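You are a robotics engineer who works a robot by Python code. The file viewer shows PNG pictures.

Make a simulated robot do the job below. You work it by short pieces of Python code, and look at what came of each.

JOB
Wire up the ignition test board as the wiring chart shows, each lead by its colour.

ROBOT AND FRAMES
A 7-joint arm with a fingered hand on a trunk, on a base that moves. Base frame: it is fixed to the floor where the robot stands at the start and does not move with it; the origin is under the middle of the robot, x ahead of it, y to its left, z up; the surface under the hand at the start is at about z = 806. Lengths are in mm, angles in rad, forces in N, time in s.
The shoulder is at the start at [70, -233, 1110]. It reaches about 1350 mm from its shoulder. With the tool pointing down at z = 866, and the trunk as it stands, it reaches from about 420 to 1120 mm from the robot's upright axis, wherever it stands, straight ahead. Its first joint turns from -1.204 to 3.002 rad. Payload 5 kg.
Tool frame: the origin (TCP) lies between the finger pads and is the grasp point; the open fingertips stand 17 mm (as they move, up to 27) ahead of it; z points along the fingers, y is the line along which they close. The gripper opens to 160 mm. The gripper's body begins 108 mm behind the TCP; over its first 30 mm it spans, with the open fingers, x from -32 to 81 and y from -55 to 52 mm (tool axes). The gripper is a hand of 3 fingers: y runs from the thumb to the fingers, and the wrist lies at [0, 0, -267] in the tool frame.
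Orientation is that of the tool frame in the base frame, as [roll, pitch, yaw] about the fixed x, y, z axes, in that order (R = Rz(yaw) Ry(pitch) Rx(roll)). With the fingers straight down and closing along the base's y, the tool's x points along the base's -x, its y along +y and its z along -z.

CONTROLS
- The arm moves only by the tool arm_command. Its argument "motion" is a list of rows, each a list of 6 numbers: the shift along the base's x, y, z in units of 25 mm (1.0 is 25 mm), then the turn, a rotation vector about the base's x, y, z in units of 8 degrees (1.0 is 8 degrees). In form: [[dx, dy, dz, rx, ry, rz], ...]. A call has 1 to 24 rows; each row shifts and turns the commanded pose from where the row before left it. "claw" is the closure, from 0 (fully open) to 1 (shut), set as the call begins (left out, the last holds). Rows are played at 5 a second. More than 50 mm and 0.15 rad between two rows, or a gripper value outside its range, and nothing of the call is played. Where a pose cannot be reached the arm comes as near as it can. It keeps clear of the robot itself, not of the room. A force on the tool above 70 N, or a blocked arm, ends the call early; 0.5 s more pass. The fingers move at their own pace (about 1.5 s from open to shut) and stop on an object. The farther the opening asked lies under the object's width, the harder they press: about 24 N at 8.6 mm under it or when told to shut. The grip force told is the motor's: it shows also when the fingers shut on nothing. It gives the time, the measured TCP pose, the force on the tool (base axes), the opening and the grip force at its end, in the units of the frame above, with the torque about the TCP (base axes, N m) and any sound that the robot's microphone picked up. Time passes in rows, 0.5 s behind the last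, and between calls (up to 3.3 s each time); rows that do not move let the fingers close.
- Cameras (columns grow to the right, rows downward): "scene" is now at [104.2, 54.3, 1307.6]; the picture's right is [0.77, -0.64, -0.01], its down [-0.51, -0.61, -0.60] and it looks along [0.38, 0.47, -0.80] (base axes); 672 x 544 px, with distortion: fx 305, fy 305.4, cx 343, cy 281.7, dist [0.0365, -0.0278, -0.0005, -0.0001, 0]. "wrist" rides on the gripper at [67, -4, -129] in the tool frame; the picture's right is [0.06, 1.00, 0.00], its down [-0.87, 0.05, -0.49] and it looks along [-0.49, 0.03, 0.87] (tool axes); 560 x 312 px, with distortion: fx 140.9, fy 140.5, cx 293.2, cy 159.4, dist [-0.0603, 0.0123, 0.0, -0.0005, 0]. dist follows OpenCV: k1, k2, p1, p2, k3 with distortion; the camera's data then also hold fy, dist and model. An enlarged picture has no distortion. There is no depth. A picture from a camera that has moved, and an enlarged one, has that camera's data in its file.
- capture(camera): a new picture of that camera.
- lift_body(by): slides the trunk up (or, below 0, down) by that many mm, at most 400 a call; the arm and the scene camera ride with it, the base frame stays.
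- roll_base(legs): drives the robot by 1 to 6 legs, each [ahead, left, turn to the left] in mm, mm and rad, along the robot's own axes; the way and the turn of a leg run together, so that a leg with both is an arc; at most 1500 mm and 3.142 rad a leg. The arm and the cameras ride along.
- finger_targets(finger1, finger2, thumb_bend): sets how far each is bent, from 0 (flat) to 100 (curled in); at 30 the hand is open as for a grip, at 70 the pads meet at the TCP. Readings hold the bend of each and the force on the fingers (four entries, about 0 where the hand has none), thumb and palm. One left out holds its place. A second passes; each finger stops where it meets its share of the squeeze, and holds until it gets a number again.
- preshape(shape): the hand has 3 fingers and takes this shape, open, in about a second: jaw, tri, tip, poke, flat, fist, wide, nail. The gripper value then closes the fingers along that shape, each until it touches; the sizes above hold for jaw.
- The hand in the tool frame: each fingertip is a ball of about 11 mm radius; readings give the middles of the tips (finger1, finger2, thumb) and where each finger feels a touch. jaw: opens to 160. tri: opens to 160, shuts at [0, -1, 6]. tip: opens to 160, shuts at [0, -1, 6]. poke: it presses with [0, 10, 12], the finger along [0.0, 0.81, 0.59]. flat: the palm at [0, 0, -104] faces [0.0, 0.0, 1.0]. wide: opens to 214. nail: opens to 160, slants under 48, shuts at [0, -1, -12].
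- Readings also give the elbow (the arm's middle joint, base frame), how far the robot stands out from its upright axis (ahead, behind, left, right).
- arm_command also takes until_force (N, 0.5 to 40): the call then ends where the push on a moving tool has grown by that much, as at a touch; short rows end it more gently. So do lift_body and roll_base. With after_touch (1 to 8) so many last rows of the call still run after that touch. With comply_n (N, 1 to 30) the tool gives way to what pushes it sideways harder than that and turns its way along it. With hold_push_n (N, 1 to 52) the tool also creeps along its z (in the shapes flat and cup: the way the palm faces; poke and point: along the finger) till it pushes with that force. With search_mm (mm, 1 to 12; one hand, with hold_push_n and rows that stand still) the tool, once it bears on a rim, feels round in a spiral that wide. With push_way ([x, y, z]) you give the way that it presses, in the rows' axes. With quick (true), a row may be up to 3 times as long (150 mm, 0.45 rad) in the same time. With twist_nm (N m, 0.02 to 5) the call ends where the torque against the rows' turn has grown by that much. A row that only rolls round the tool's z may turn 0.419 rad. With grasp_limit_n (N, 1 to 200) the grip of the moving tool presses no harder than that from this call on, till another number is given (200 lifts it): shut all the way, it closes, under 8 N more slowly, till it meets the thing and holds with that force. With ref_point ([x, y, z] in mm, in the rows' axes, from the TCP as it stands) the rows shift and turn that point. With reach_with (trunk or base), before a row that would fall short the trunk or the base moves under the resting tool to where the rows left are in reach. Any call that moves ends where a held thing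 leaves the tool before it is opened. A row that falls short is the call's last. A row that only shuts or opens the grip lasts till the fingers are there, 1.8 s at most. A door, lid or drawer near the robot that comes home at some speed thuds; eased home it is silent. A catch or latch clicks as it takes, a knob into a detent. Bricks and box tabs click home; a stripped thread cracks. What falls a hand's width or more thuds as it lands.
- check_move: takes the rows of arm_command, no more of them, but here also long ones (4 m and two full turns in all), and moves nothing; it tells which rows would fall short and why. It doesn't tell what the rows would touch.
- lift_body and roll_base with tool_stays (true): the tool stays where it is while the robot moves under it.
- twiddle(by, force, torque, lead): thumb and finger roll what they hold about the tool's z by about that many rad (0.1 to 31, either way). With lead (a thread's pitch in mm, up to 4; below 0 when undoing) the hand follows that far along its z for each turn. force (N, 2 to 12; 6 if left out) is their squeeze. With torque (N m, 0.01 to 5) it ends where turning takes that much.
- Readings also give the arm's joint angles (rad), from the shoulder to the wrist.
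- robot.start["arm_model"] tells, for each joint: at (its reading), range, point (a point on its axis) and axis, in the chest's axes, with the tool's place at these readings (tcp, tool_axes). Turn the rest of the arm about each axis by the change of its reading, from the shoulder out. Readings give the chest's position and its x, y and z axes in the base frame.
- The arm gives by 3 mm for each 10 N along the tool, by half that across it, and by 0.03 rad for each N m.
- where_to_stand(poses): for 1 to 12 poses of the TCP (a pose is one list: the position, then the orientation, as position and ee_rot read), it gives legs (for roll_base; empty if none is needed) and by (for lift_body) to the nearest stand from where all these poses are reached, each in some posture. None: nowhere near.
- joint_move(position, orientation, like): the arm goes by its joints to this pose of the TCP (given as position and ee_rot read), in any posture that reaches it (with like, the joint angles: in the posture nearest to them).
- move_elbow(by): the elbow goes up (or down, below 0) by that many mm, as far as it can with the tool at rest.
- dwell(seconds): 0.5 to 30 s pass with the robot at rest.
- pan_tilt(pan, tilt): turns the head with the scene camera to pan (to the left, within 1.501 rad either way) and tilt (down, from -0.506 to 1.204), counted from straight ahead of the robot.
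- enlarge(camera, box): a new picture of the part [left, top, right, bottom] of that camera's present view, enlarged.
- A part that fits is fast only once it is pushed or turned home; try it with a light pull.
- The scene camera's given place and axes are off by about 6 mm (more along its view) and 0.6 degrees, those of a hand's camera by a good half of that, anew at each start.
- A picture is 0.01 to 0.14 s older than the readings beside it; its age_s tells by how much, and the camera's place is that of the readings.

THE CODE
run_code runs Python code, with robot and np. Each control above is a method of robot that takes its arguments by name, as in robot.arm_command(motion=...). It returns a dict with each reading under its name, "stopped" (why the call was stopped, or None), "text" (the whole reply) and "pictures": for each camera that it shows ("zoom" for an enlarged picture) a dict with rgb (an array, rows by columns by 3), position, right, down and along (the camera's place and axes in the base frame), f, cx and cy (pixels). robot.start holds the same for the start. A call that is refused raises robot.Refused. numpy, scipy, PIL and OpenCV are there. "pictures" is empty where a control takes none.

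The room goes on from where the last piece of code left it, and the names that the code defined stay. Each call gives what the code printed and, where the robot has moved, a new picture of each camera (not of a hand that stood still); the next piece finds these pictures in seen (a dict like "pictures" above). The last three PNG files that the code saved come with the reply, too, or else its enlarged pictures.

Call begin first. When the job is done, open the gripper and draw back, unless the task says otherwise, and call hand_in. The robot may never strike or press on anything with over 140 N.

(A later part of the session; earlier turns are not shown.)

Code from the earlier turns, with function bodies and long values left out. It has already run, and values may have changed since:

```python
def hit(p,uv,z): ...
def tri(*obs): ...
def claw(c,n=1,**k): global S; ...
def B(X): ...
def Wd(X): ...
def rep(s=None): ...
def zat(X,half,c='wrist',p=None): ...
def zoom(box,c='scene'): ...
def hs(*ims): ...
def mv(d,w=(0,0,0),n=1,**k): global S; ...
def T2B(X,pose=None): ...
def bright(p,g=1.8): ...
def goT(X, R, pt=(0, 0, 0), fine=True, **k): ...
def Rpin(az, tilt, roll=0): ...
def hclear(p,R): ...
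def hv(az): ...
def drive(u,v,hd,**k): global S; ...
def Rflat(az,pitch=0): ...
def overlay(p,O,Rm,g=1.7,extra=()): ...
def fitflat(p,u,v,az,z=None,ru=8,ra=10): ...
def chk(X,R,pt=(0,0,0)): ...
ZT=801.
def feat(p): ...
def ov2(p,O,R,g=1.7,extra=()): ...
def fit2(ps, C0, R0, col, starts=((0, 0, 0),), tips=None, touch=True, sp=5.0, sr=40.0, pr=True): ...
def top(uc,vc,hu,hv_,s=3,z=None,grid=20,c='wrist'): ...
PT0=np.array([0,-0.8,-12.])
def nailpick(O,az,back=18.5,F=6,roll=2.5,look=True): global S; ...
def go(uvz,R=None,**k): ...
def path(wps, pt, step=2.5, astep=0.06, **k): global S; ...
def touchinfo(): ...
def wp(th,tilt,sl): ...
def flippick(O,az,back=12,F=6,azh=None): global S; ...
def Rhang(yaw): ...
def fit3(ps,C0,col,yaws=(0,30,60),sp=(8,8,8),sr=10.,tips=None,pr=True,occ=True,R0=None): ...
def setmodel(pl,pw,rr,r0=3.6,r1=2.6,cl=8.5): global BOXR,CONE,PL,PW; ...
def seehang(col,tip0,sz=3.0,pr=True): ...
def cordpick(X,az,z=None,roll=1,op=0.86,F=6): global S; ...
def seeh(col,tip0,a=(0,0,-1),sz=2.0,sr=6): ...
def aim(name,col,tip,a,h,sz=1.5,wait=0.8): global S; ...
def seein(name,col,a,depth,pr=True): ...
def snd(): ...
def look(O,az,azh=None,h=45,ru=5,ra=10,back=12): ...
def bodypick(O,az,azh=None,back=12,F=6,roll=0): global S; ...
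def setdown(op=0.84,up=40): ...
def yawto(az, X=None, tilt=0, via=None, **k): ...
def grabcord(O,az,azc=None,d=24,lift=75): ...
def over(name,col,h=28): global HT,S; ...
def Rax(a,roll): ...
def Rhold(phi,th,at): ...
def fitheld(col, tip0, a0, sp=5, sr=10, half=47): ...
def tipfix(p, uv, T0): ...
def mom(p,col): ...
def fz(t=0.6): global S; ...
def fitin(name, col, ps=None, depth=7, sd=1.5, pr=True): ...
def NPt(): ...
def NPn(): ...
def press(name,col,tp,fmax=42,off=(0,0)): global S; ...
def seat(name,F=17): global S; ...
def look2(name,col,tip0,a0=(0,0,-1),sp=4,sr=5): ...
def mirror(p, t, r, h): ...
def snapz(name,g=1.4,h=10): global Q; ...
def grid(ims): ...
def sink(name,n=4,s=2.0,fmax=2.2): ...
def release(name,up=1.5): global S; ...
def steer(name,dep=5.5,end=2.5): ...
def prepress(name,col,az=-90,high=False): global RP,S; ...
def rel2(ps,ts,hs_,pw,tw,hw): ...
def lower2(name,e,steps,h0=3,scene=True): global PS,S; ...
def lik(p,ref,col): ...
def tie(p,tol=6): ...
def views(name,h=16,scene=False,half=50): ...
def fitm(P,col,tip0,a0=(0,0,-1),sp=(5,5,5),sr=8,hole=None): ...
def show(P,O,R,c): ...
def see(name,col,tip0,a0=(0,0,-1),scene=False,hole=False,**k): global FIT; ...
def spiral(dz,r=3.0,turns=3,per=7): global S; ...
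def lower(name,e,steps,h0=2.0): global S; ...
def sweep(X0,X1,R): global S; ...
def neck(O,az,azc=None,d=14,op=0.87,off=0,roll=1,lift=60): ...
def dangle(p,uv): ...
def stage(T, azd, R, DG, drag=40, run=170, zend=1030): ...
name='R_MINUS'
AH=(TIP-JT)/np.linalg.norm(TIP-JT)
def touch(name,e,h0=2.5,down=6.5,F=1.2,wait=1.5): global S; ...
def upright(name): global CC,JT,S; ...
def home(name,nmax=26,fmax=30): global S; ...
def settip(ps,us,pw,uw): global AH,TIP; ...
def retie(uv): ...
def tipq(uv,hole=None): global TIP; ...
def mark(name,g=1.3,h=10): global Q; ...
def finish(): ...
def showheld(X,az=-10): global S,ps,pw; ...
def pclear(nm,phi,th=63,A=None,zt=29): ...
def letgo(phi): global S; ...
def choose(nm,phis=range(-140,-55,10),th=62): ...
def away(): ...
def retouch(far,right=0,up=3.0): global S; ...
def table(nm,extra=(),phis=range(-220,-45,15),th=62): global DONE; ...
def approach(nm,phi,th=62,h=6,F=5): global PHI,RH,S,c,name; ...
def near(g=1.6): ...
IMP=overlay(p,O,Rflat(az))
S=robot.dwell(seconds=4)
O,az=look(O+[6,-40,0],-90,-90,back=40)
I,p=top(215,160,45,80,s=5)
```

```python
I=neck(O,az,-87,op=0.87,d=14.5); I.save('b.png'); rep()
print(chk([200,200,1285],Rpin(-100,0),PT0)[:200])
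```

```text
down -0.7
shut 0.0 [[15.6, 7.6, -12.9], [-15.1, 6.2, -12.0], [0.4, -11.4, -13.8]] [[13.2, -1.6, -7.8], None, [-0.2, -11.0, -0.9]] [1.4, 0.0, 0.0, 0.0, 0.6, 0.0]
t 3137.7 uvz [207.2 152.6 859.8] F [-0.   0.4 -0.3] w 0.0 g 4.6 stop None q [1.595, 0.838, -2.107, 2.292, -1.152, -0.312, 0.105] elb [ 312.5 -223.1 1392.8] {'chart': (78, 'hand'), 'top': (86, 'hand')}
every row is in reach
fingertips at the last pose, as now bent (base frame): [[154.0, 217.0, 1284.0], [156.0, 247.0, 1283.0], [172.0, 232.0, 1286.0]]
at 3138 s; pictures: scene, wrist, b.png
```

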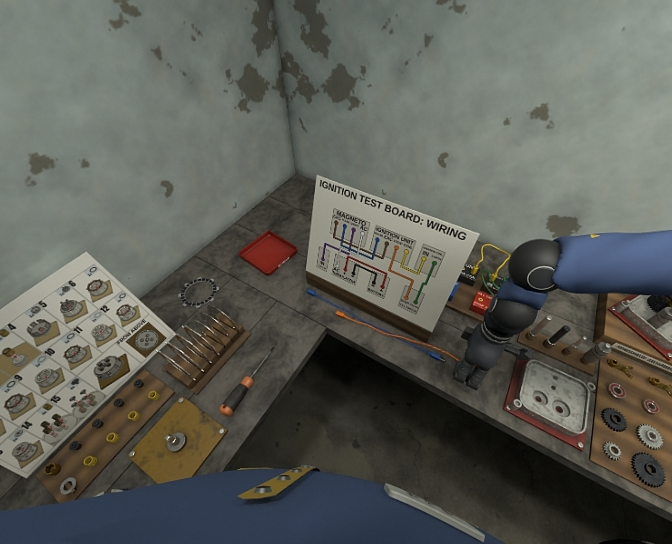

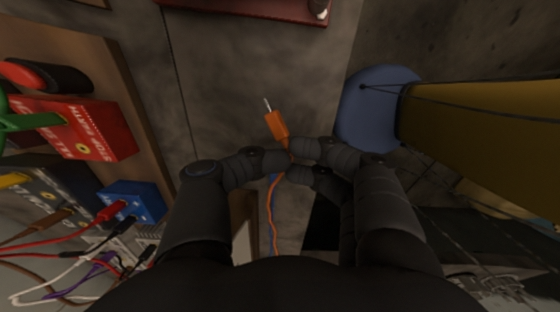

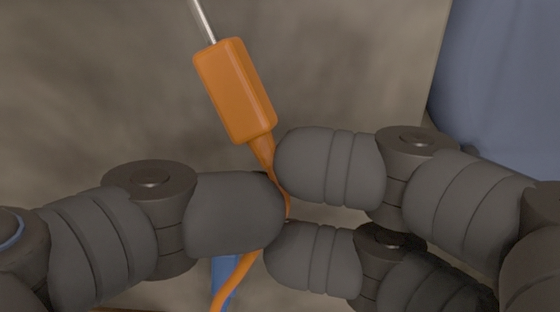

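```python
R=Rpin(-100,0)
goT([180,180,960],R,PT0,step=12,fine=False); goT([180,200,1120],R,PT0,step=14,fine=False); goT([185,190,1300],R,PT0,step=12,fine=False); S=robot.dwell(seconds=3); rep()
ps=zat(T2B([45,-20,0]),40,'scene'); pw=zoom([225,80,335,170],'wrist')
hs(bright(pw,1.5),bright(ps,1.3)).save('a.png')
```

```text
t 3150.2 uvz [ 184.   190.9 1288.2] F [-1.1 -0.4 -0.4] w 0.0 g 4.4 stop None q [2.494, 0.768, -2.009, 2.436, -1.232, 0.586, 0.571] elb [ 180.5 -238.8 1734.2] {}
at 3151 s; pictures: scene, wrist, a.png
```

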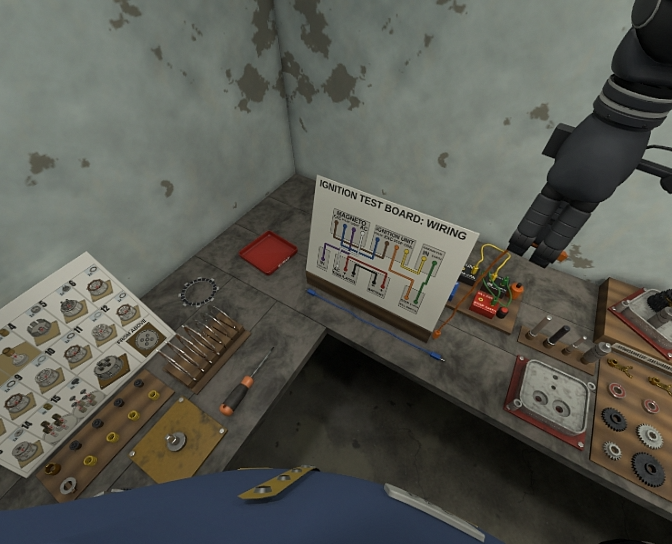

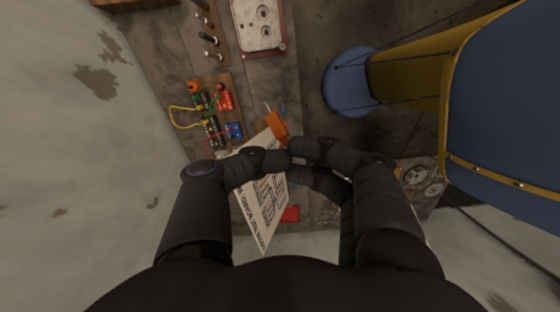

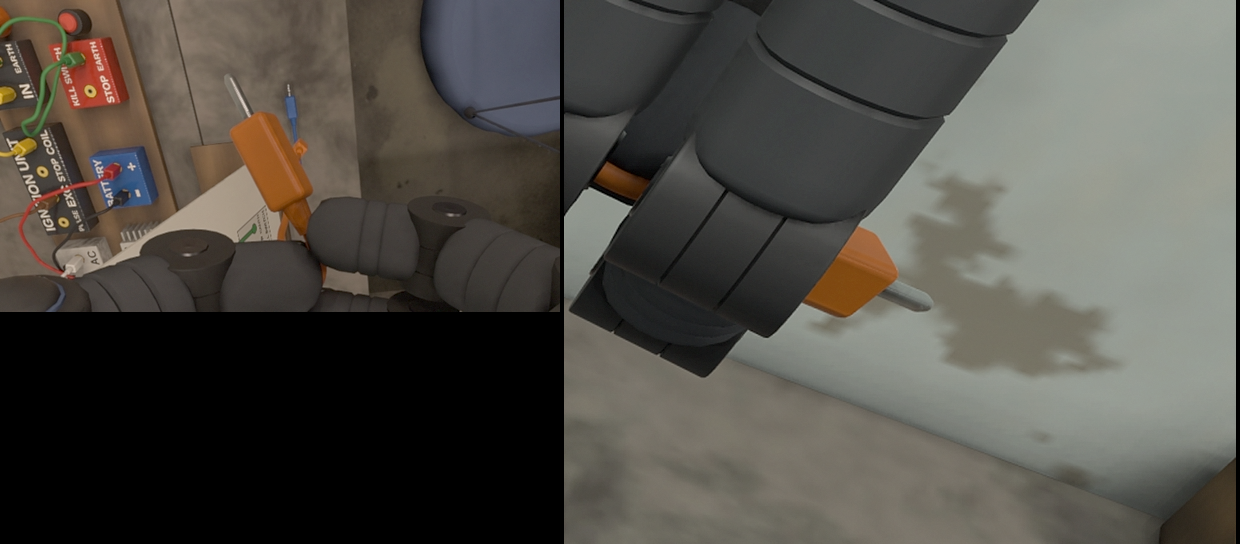

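```python
settip(ps,(368,305),pw,(227,74))
goT([220,100,1330],Rpin(-100,10),PT0,step=12,fine=False); goT([420,70,1350],Rpin(-100,25),PT0,step=12,fine=False); rep()
goT([590,40,1340],Rpin(-100,30),PT0,step=12,fine=False); rep()
drive(-200,211,20,tool_stays=True); R=Rpin(-100,30)
goT([598,0,1290],R,PT0,step=12,fine=False); S=robot.dwell(seconds=4); rep()
G=T2B(PT0)+[20,35,-360]; p1=zat(G,36,'scene'); p2=zat(G,40,'wrist')
hs(bright(p2,1.4),bright(p1,1.3)).save('a.png')
```

```text
held tip [ 51.7 -27.2   8.4] [0.8 0.8] 48.36679627214239
t 3161.0 uvz [ 420.5   75.3 1339.1] F [-0.3 -0.7  0.4] w 0.0 g 4.7 stop None q [2.506, 1.183, -2.145, 2.014, -1.25, 0.52, -0.14] elb [ 123.1 -408.9 1587.1] {}
t 3165.4 uvz [ 590.2   45.2 1331.3] F [-0.6  0.3 -1.3] w 0.0 g 5.0 stop None q [2.334, 1.065, -2.159, 1.58, -1.18, 0.616, -0.429] elb [ 179.5 -355.4 1592.3] {'wall': (90, 'hand')}
(array([-202.8,  207.7]), np.float64(19.842895727107525)) None
t 3174.7 uvz [ 597.5    6.3 1279.9] F [ 0.   0.  -0.2] w 0.0 g 5.3 stop None q [2.375, 1.33, -2.087, 1.943, -1.253, 0.473, -0.33] elb [ 242.7 -451.6 1507.8] {'wall': (82, 'hand')}
at 3175 s; pictures: scene, wrist, a.png
```

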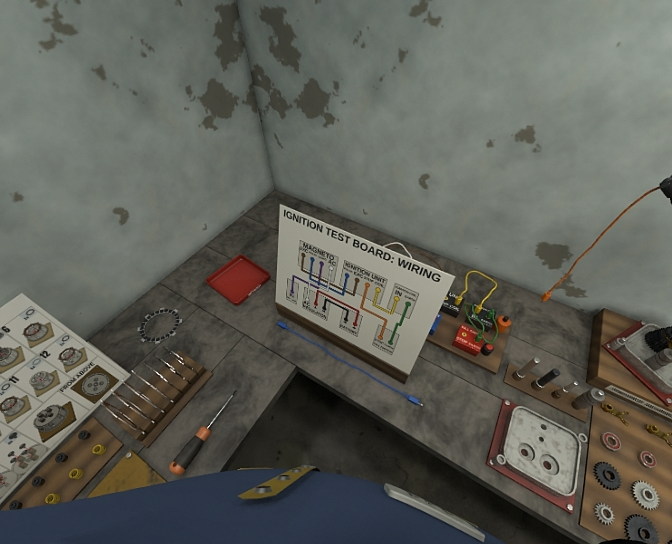

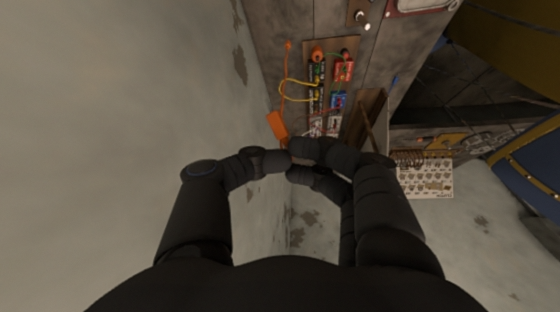

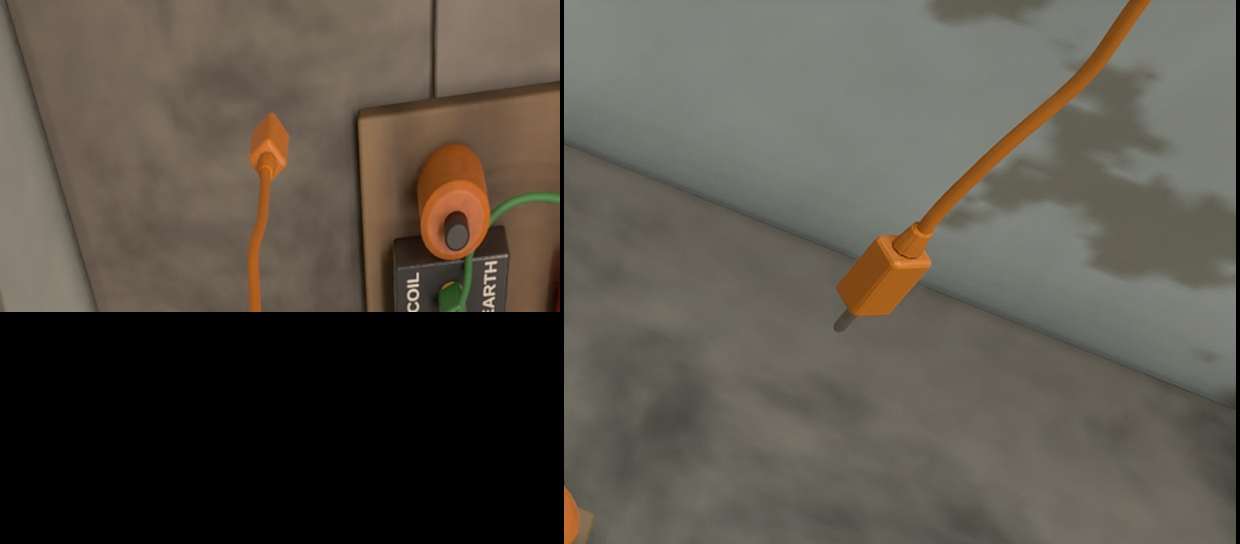

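```python
X,res=tri((p1,(360,229)),(p2,(266,170))); X=B(X); print(X,res); DG=X-T2B(PT0)+[0,0,-46]; print(DG)
T=np.array([618,-70]); X=np.array([T[0],T[1],ZT])-DG; h=hv(86)
goT([X[0],X[1],1235],R,PT0,step=10,fine=False); goT(X+[0,0,15],R,PT0,step=8,fine=False); robot.dwell(seconds=3); rep()
goT(X+h*5+[0,0,-6],R,PT0,step=6,fine=False); goT(X+h*75+[0,0,-40],R,PT0,step=10,fine=False)
goT(X+h*170+[0,0,-75],R,PT0,step=10,fine=False); goT(np.r_[(X+h*260)[:2],1045],R,PT0,step=12,fine=False)
goT(np.r_[(X+h*325)[:2],1020],R,PT0,step=10,fine=False); rep()
p=zat([620,60,810],70,'scene'); bright(p,1.3).save('a.png'); choose('I_STOP',range(-110,-75,5),62)
```

```text
[623.9  35.  941.7] [1.5 1.5]
[  26.7   34.8 -394.6]
t 3180.1 uvz [ 590.5  -99.6 1199.6] F [-0.3 -0.6  0.4] w 0.0 g 5.1 stop None q [2.36, 1.497, -2.14, 1.901, -1.325, 0.417, -0.564] elb [ 192.2 -492.9 1440.9] {'wall': (88, 'hand')}
t 3194.3 uvz [ 612.3  225.9 1010.1] F [-0.7  0.   0.1] w 0.0 g 4.7 stop None q [1.824, 1.012, -2.086, 1.944, -0.724, 0.087, -0.12] elb [ 397.5 -310.6 1462.5] {'wall': (65, 'hand')}
-110 [(0, 'K_EARTH', 0), (8, 'I_COIL', 2)] (36, 'shafts', 0)
-105 [(8, 'K_EARTH', 0), (10, 'I_COIL', 2)] (39, 'shafts', 0)
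-100 [(13, 'I_COIL', 4), (18, 'K_EARTH', 0)] (46, 'shafts', 0)
-95 [(15, 'C_EARTH', 0), (15, 'I_COIL', 4)] (56, 'shafts', 0)
-90 [(6, 'C_EARTH', 0), (9, 'coil', 0)] (68, 'top', 9)
-85 [(-2, 'C_EARTH', 0), (1, 'coil', 0)] (68, 'top', 9)
-80 [(-7, 'C_EARTH', 0), (-4, 'coil', 0)] (68, 'top', 9)
at 3194 s; pictures: scene, wrist, a.png
```

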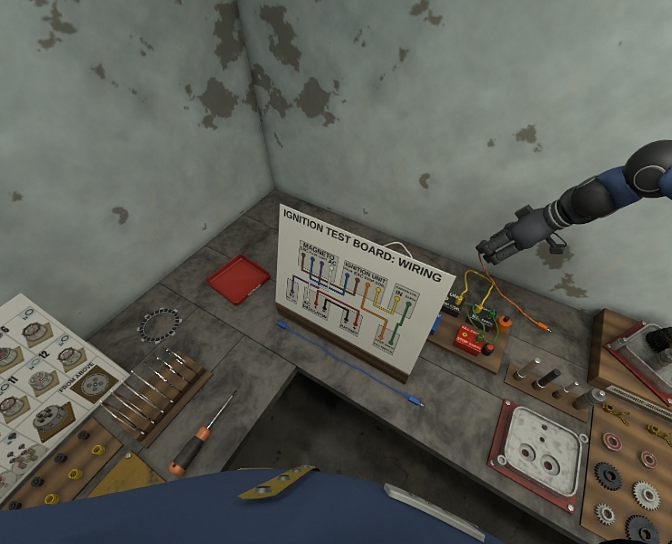

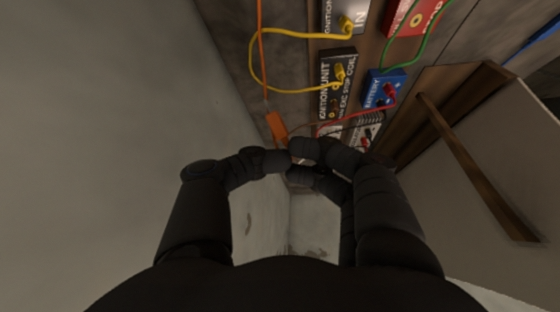

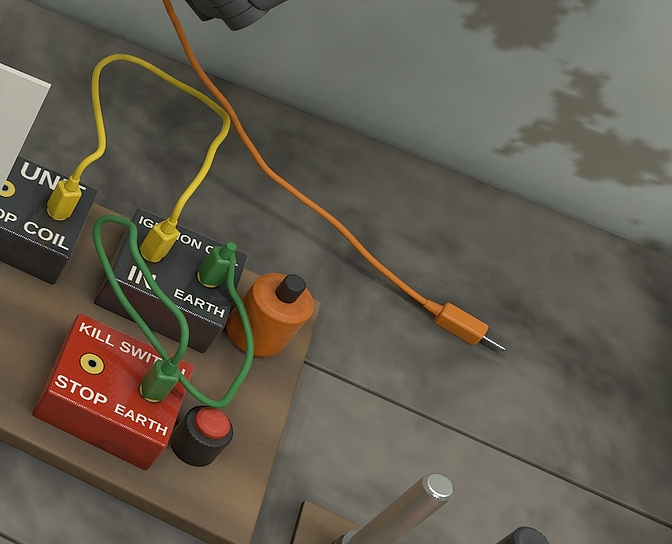

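```python
print(B(hit(p,(484,337),807)),B(hit(p,(427,305),807)))
goT([570,270,1020],Rhold(-98,30,AH),PT0,step=10,astep=0.08,fine=False)
approach('I_STOP',-98,th=60)
```

```text
[619.6 -27.8 807. ] [625.3   6.2 807. ]
(58, 'shafts', 0) cam [495.1 134.1 897.4]
stop None
t 3204.4 uvz [544.7 281.5 909.8] F [0.1 0.4 0.3] w 0.0 g 5.0 stop None q [1.361, 1.101, -2.028, 1.95, -0.021, 0.093, 0.056] elb [ 361.2 -355.  1332.3] {'top': (92, 'hand'), 'shafts': (87, 'hand')}
[269. 107.] [273. 144.] []
at 3204 s; pictures: scene, wrist, a.png
```

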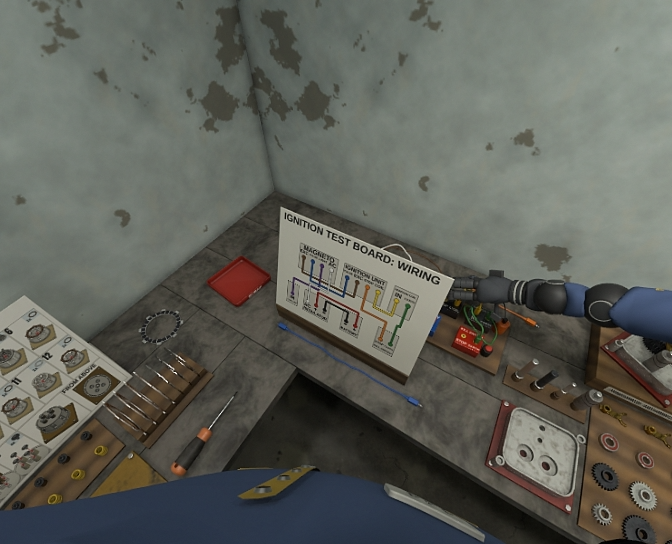

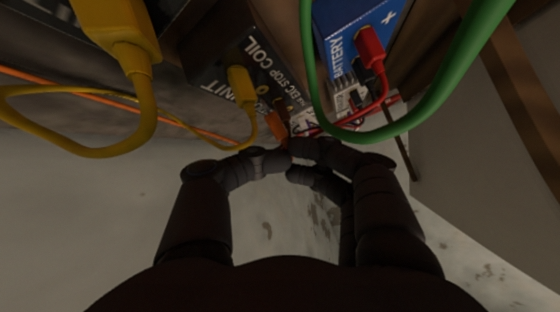

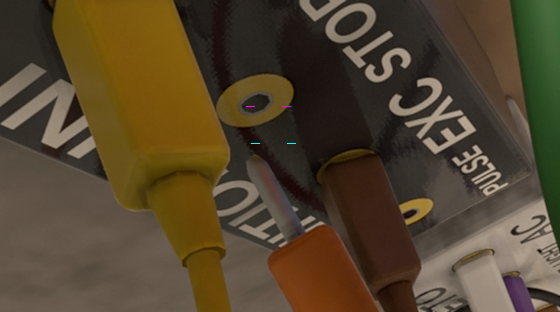

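```python
e=tipq((251,155),(256,102)); e=e-away()*2.0; touch(name,e); near()
```

```text
off [ 0.4 -1.2  0. ]
TIP [ 49.9 -30.7   7.5] e [ 3.9 -0.5  7.5]
[254. 100.] [264. 122.] []
tip z [ 2.8  1.  -4. ] True [-0.2  0.3  0.9]
[257. 102.] [246.  91.] []
at 3212 s; pictures: scene, wrist, a.png
```

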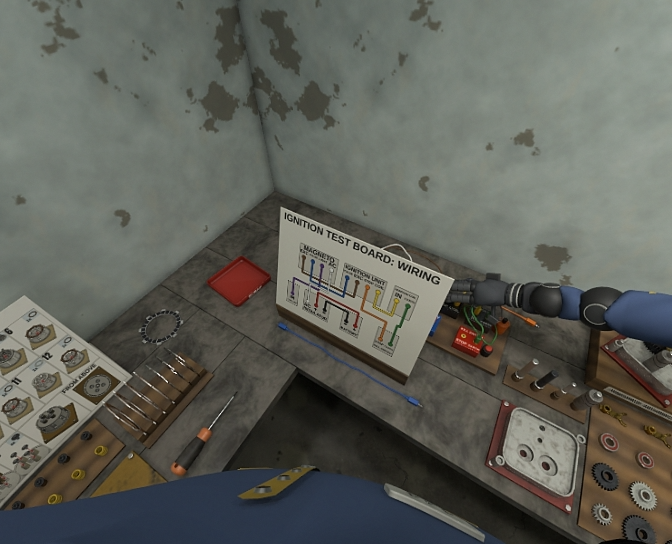

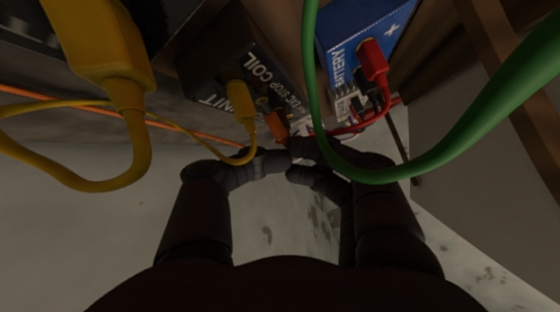

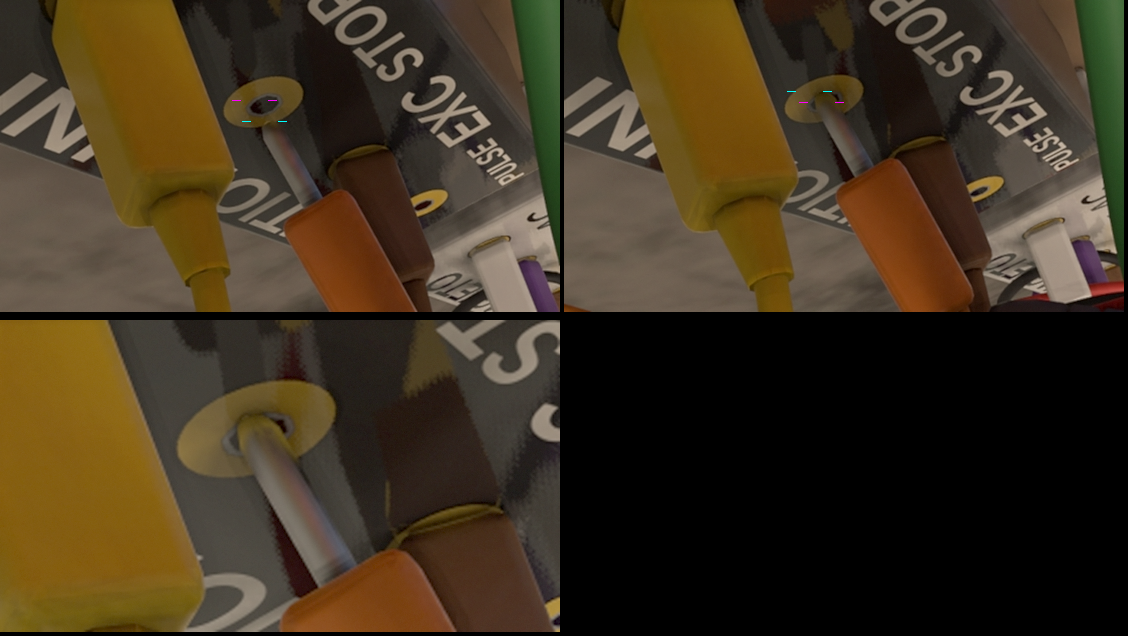

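```python
retouch(3.0,0.3); near()
```

```text
[257. 101.] [272. 115.] []
tip [ 4.1  5.  -3.1] True [-0.3  0.2 -0.1]
[255. 100.] [251. 104.] []
at 3217 s; pictures: scene, wrist, a.png
```

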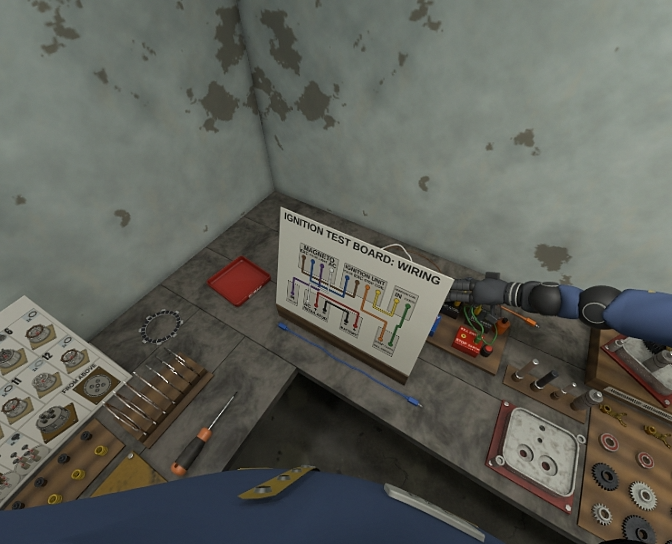

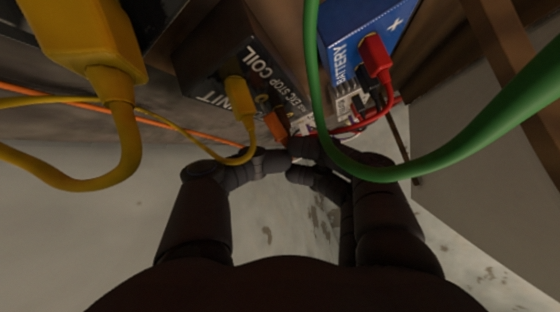

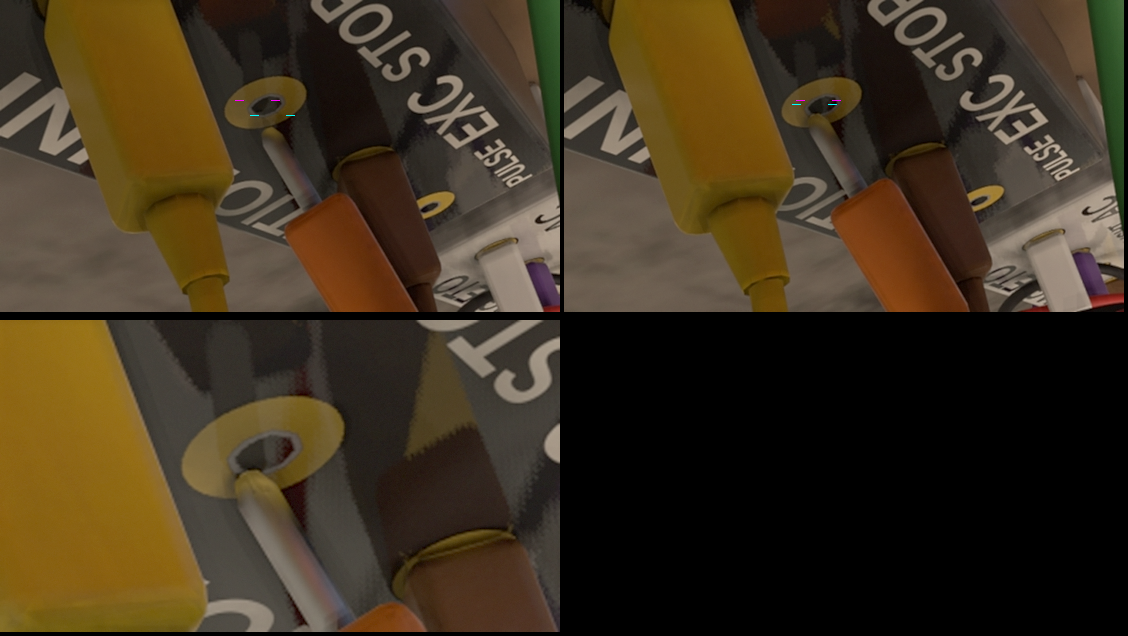

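```python
retouch(-0.7,1.9,up=2.5); near()
```

```text
[259. 102.] [281. 112.] []
tip [ 0.4  3.8 -6.2] True [-0.3  0.   1.8]
[253. 102.] [257.  76.] []
at 3224 s; pictures: scene, wrist, a.png
```

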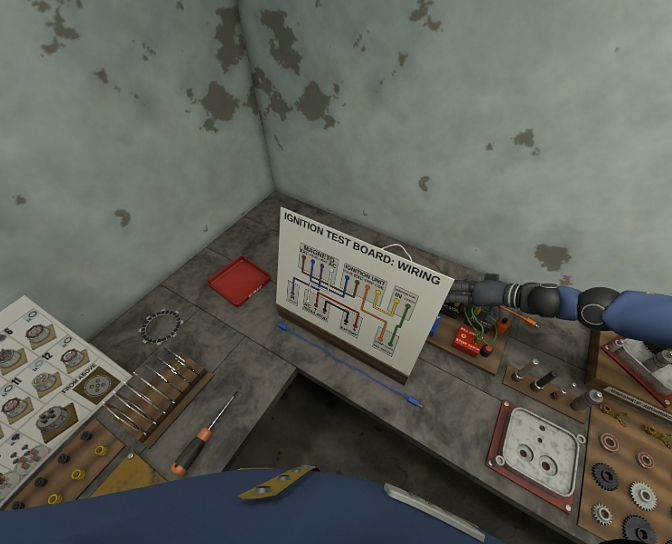

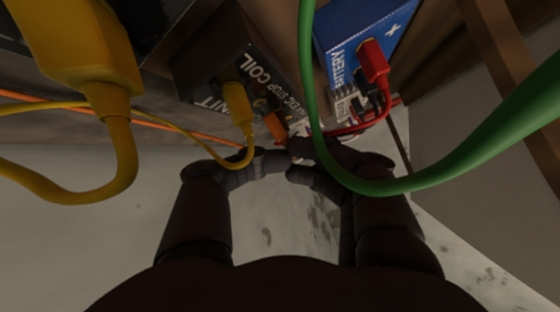

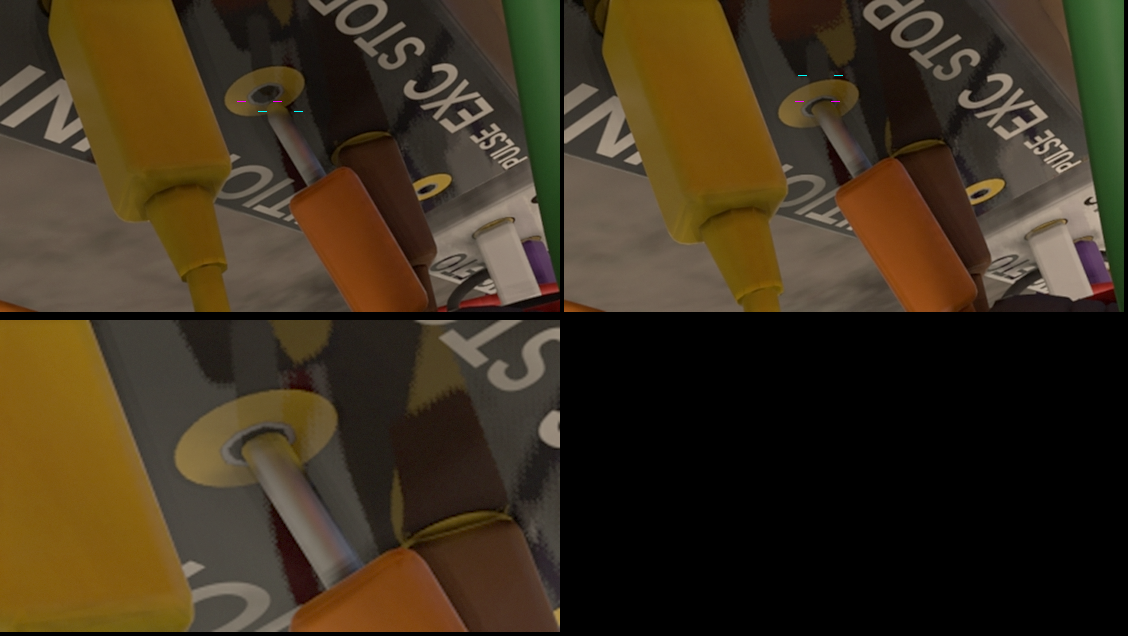

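```python
I=finish()
```

```text
JT [10.1 -4.8 -6.2] r0 [-2.4 17.6 41.5] [-2.9 13.5 43.6]F3.1 [-1.   8.9 43.7]F2.8 [ 1.1  5.3 44.7]F-0.1 [ 1.1 -1.4 45.1]F1.2
I_STOP SNAP 43/3 42/3 40/4 40/3 39/6 37/8 35/7 34/9 33/7 seat 13 [ 0.2  1.6 33.1] [ 0.2  0.5 13.4]
up [ 0.1  0.3 -0.5] None
t 3252.5 uvz [534.2 251.2 978.9] F [ 0.1  0.3 -0.5] w 87.7 g 0.1 stop None q [1.813, 0.663, -2.07, 1.937, -1.189, 0.052, 0.63] elb [ 477.2 -138.9 1505.8] {}
at 3253 s; pictures: scene, wrist, a.png
```

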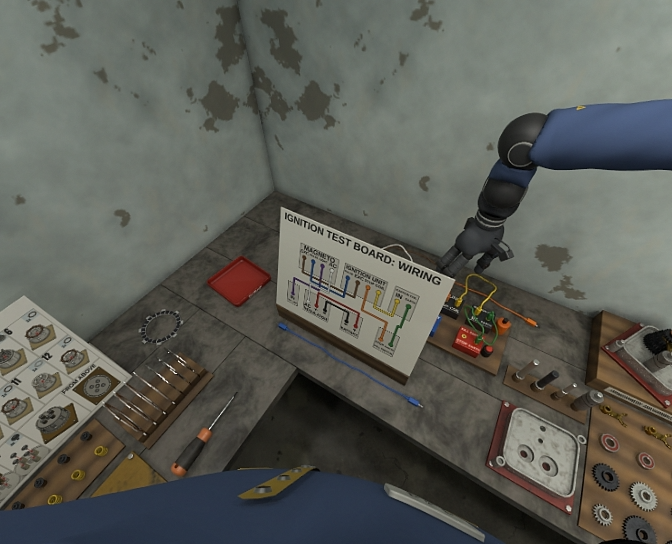

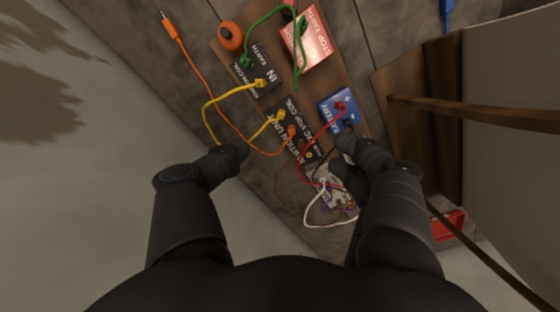

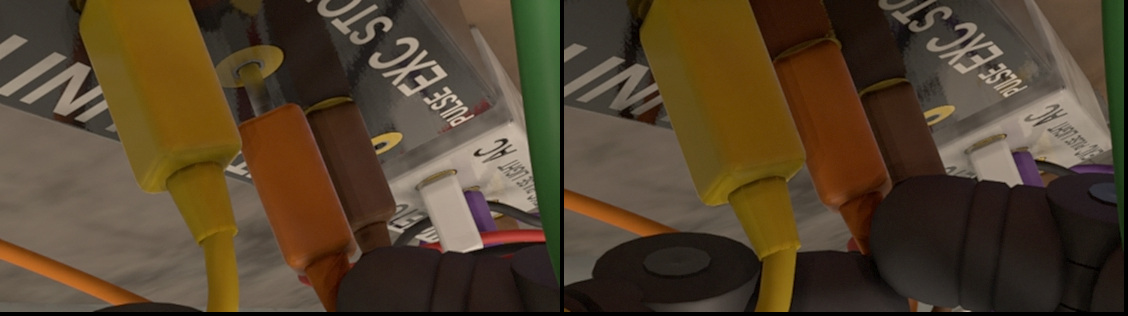

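```python
mv([0,0,60],n=4); claw(0.82,3); col='blue'
yawto(-90,[480,120,1070]); 
drive(-340,211,20,tool_stays=True)
goT([215,130,1030],Rpin(-90,0),PT0,step=20); goT([205,190,900],Rpin(-90,0,-3),PT0,step=20); rep()
I,p=top(230,220,70,90,s=5); I.save('a.png')
```

```text
(array([-338.9,  213.9]), np.float64(19.67100838856828)) None
t 3268.9 uvz [203.2 187.5 887.6] F [ 1.  -0.4 -1.2] w 29.4 g 0.0 stop None q [1.681, 0.723, -2.155, 2.347, -1.15, -0.342, 0.314] elb [ 342.1 -162.4 1427.7] {'chart': (47, 'hand'), 'top': (113, 'hand')}
at 3269 s; pictures: scene, wrist, a.png
```

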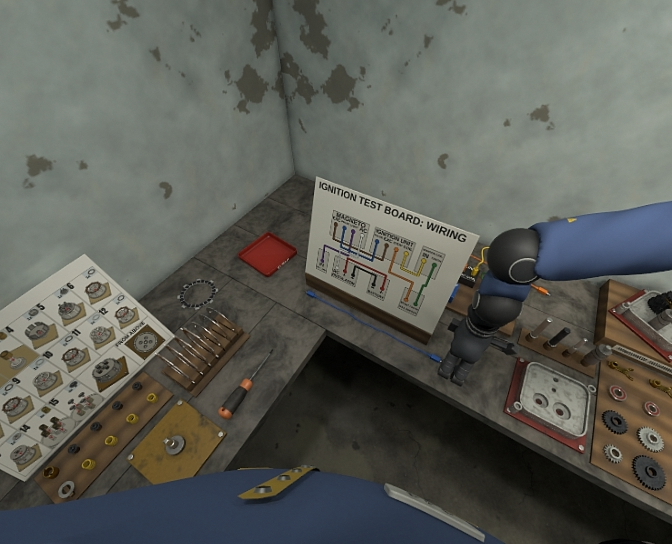

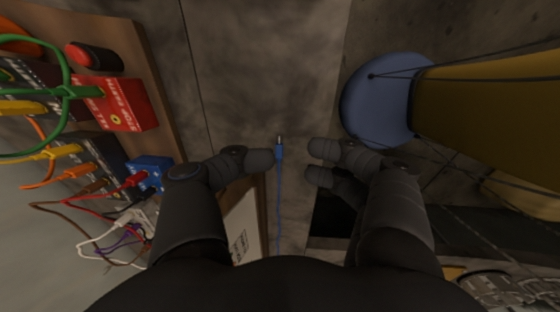

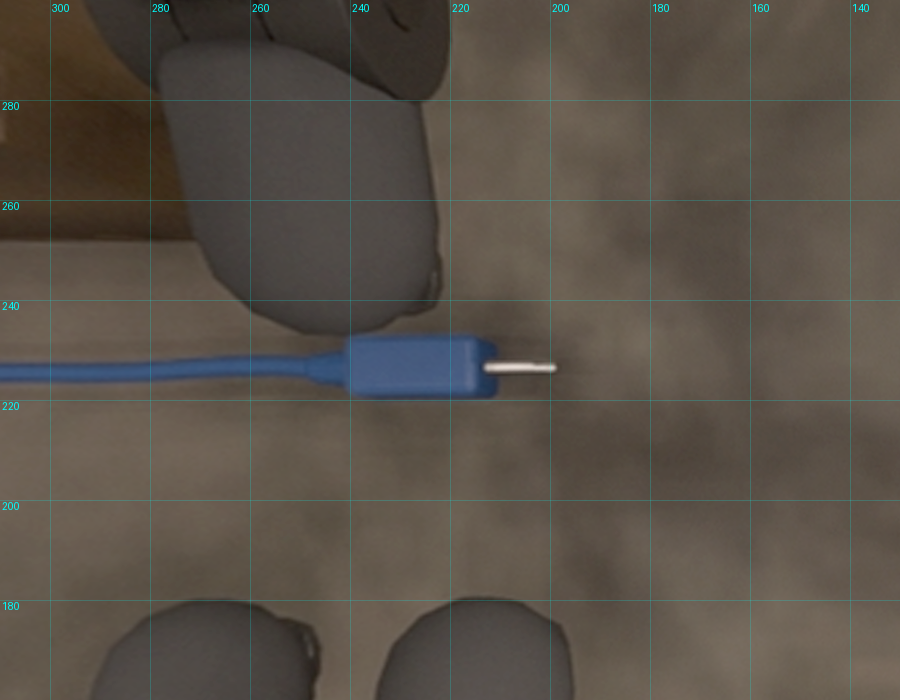

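```python
O=np.array([226.5,213,807.]); az=-90; R=Rpin(-93,0,-2)
print(hclear(Wd([226.5,222,811.5])-R@PT0,R))
goT([226.5,220,855],R,PT0,step=8,until_force=4); rep()
p=zat(O-hv(az)*18,50,'wrist'); O,az,sc=fitflat(p,O[0],O[1],az,z=O[2],ru=4,ra=10); print(O,az,sc); IMP=overlay(p,O,Rflat(az))
bodypick(O,az,-93,back=10,roll=-2)
I=bright(zoom([235,80,345,170],'wrist'),1.6); hs(IMP,I).save('a.png'); rep()
```

```text
(9, 'chart', 3)
t 3272.4 uvz [225.9 221.4 844. ] F [-0.   0.4  0.6] w 29.4 g 0.1 stop None q [1.634, 0.661, -2.157, 2.238, -1.108, -0.328, 0.321] elb [ 352.1 -127.5 1400.9] {'chart': (15, 'hand'), 'top': (70, 'hand')}
[226.8 211.9 807. ] -89.5145477536468 61.357264741036104
down [-1.5 -0.4  0. ] True
shut 6.4 [2.9, 5.1, 0.1, 0.1, 4.5, 0.0]
up 6.3 None
t 3280.3 uvz [226.  220.5 821.2] F [-0.5 -0.3  0. ] w 6.3 g 5.4 stop None q [1.62, 0.651, -2.169, 2.22, -1.094, -0.339, 0.318] elb [ 352.7 -122.3 1383. ] {'chart': (16, 'hand'), 'top': (50, 'hand')}
at 3280 s; pictures: scene, wrist, a.png
```

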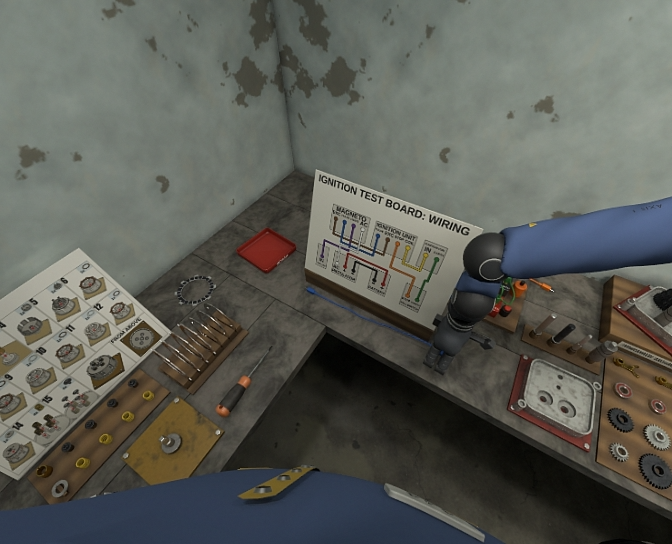

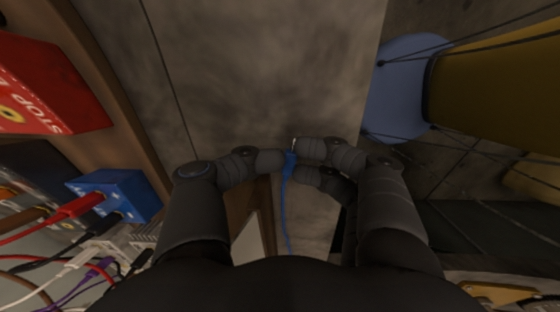

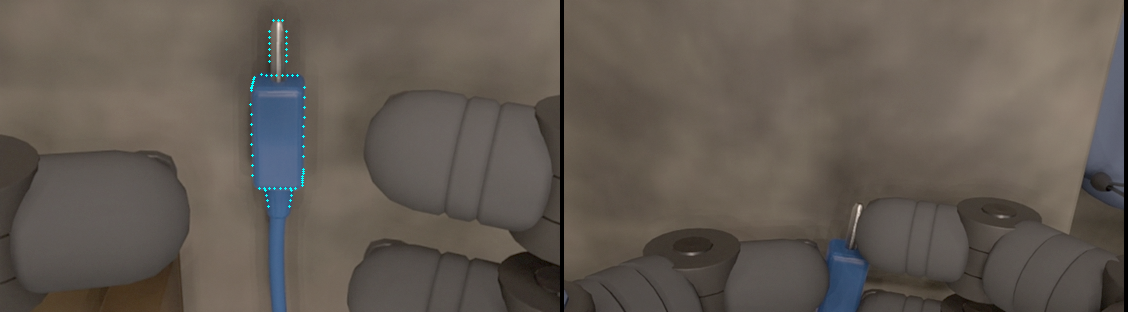

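```python
mv([-4,-100,-12],n=12); print(S['width']); setdown(op=0.82,up=30)
goT([222,160,856],Rpin(-90,0),PT0,step=14)
I,p=top(222,150,45,80,s=5); I.save('a.png'); rep()
```

```text
5.7
t 3290.4 uvz [220.3 159.8 844.7] F [ 0.1  0.8 -0.7] w 28.5 g 0.1 stop None q [1.614, 0.817, -2.129, 2.281, -1.138, -0.316, 0.157] elb [ 321.8 -208.  1387.1] {'chart': (68, 'hand'), 'top': (74, 'hand')}
at 3290 s; pictures: scene, wrist, a.png
```

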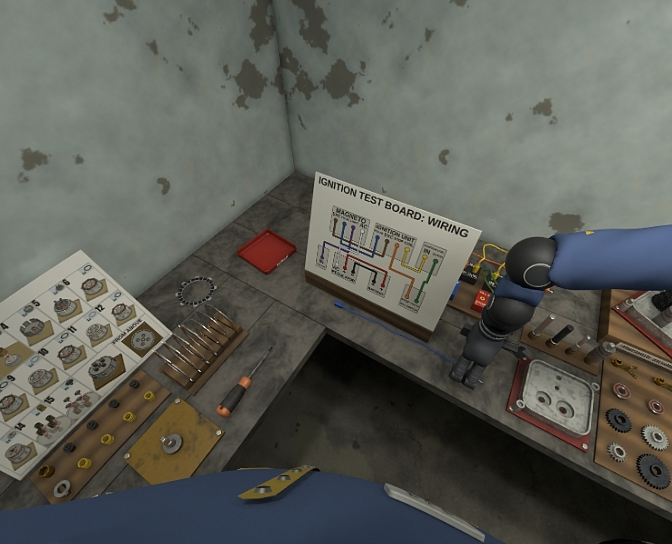

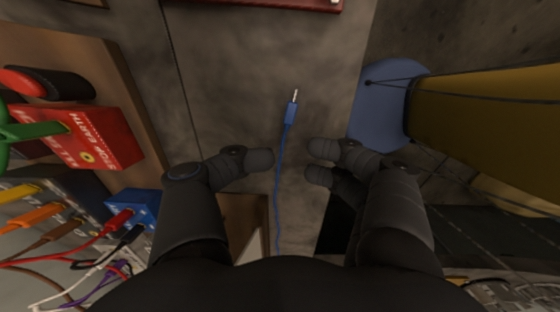

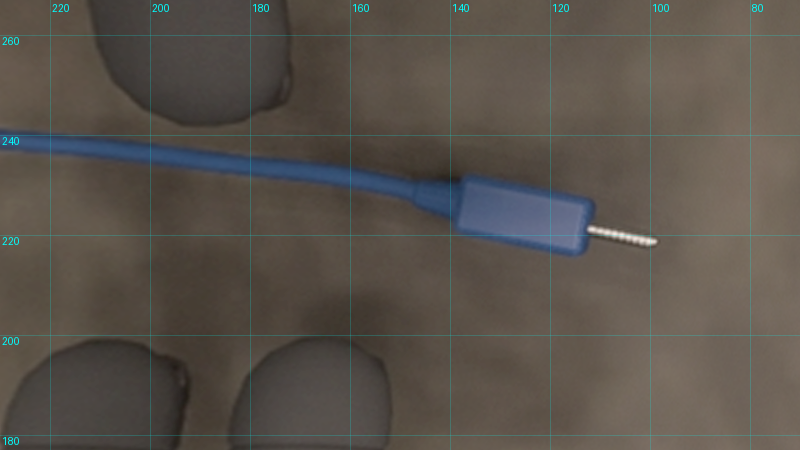

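```python
cordpick([231.5,161.3],-99,ZT,roll=1,op=0.87,F=12); mv([-15,0,60],n=8); bright(zoom([235,100,345,190],'wrist'),1.7).save('b.png'); rep()
for X in ([190,200,1300],[190,500,1300],[200,760,1300],[400,780,1300]): print(chk(X,Rpin(-100,0),PT0)[:120])
```

```text
down -1.2
shut 0.5 [[14.5, 7.2, -11.5], [-15.7, 6.1, -11.3], [0.4, -10.6, -13.3]] [[15.8, -3.0, -8.8], None, [-0.3, -9.4, -1.7]] [0.5, 0.0, 0.0, 0.0, 0.7, 0.1]
t 3300.0 uvz [218.3 162.  858.4] F [-0.3  1.2 -0.5] w 0.5 g 11.9 stop None q [1.58, 0.82, -2.091, 2.269, -1.161, -0.302, 0.314] elb [ 323.9 -213.1 1390.1] {'chart': (69, 'hand'), 'top': (86, 'hand')}
every row is in reach
fingertips at the last pose, as now bent (base frame): [[142.0, 216.0, 1300.0], [143.0, 246.0, 129
every row is in reach
fingertips at the last pose, as now bent (base frame): [[88.0, 512.0, 1300.0], [89.0, 542.0, 1299.
every row is in reach
fingertips at the last pose, as now bent (base frame): [[52.0, 769.0, 1299.0], [52.0, 799.0, 1298.
every row is in reach
fingertips at the last pose, as now bent (base frame): [[245.0, 824.0, 1301.0], [245.0, 854.0, 130
at 3300 s; pictures: scene, wrist, b.png
```

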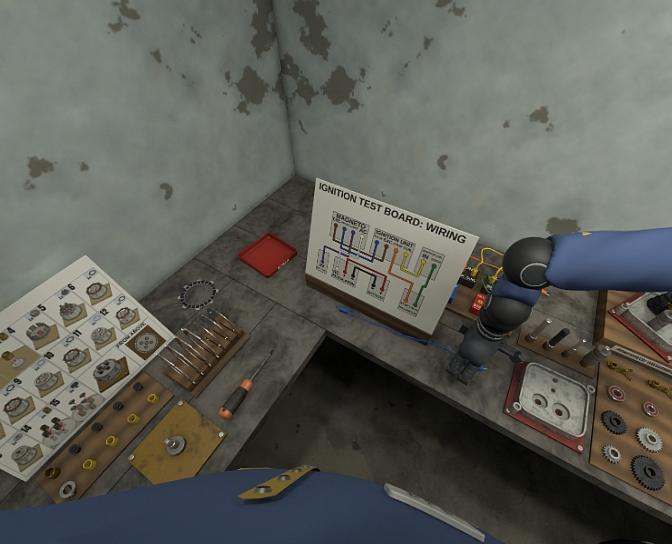

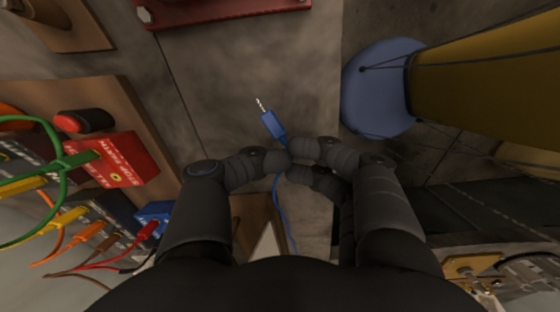

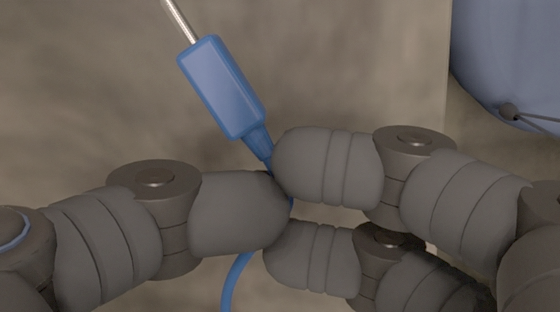

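```python
R=Rpin(-100,0)
goT([190,180,960],R,PT0,step=12,fine=False); goT([188,195,1120],R,PT0,step=14,fine=False); goT([190,200,1300],R,PT0,step=12,fine=False); S=robot.dwell(seconds=2); rep()
I1=bright(zoom([225,80,335,170],'wrist'),1.5)
goT([195,480,1300],R,PT0,step=12,fine=False); rep(); goT([200,745,1300],R,PT0,step=12,fine=False); S=robot.dwell(seconds=1); rep()
hs(I1,bright(zoom([225,80,335,170],'wrist'),1.5)).save('a.png')
```

```text
t 3311.6 uvz [ 188.4  200.3 1289.3] F [1.4 0.2 0.2] w 0.5 g 12.6 stop None q [2.475, 0.756, -1.995, 2.428, -1.232, 0.585, 0.585] elb [ 193.6 -228.8 1735.7] {}
t 3317.7 uvz [ 197.2  479.2 1288.4] F [-0.4  0.5 -0.3] w 0.5 g 11.7 stop None q [2.313, 0.255, -1.904, 2.03, -1.124, 0.574, 0.731] elb [ 235.    59.5 1769.2] {}
t 3325.1 uvz [ 196.2  746.  1287.8] F [-0.6  0.3  0. ] w 0.5 g 11.8 stop None q [2.251, -0.215, -1.948, 1.412, -1.148, 0.731, 0.599] elb [ 160.7  306.5 1734.1] {}
at 3325 s; pictures: scene, wrist, a.png
```

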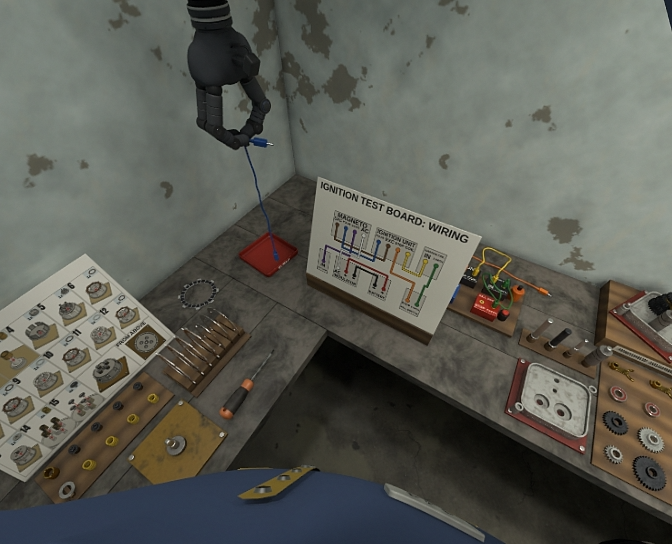

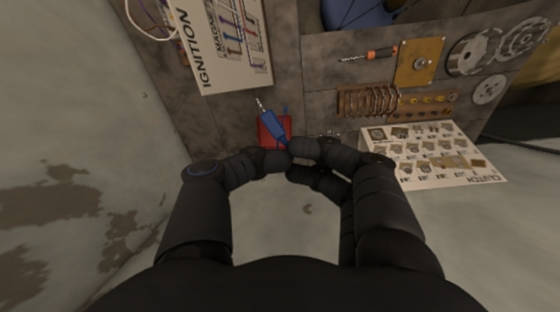

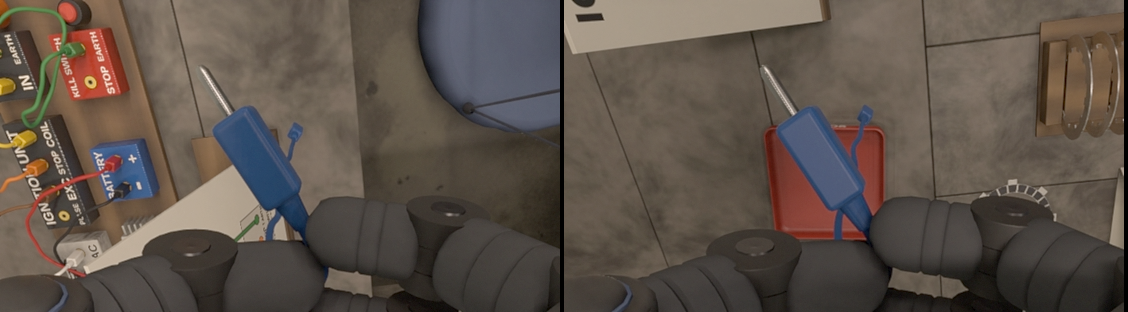

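```python
drive(-200,211,20,tool_stays=True); goT([380,755,1300],R,PT0,step=12,fine=False)
drive(-95,211,20,tool_stays=True); R=Rpin(-105,0); goT([560,740,1290],R,PT0,step=12,fine=False); S=robot.dwell(seconds=5); rep()
ps=zat(T2B([45,-20,0]),28,'scene'); pw=zoom([225,80,335,170],'wrist'); p=zat([580,760,930],50,'scene'); bright(p,1.3).save('b.png')
hs(bright(pw,1.5),bright(ps,1.3).crop((0,0,672,400))).save('a.png')
```

```text
(array([-199.3,  209.8]), np.float64(19.613712609055195)) None
(array([-96.2, 210.7]), np.float64(19.67100838856828)) None
t 3348.6 uvz [ 558.8  741.4 1279.4] F [-0.6  0.7 -0.7] w 0.5 g 12.1 stop None q [2.197, -0.222, -2.089, 1.204, -1.162, 0.791, 0.463] elb [ 419.2  315.1 1706.1] {'wall': (117, 'hand')}
at 3349 s; pictures: scene, wrist, b.png, a.png
```

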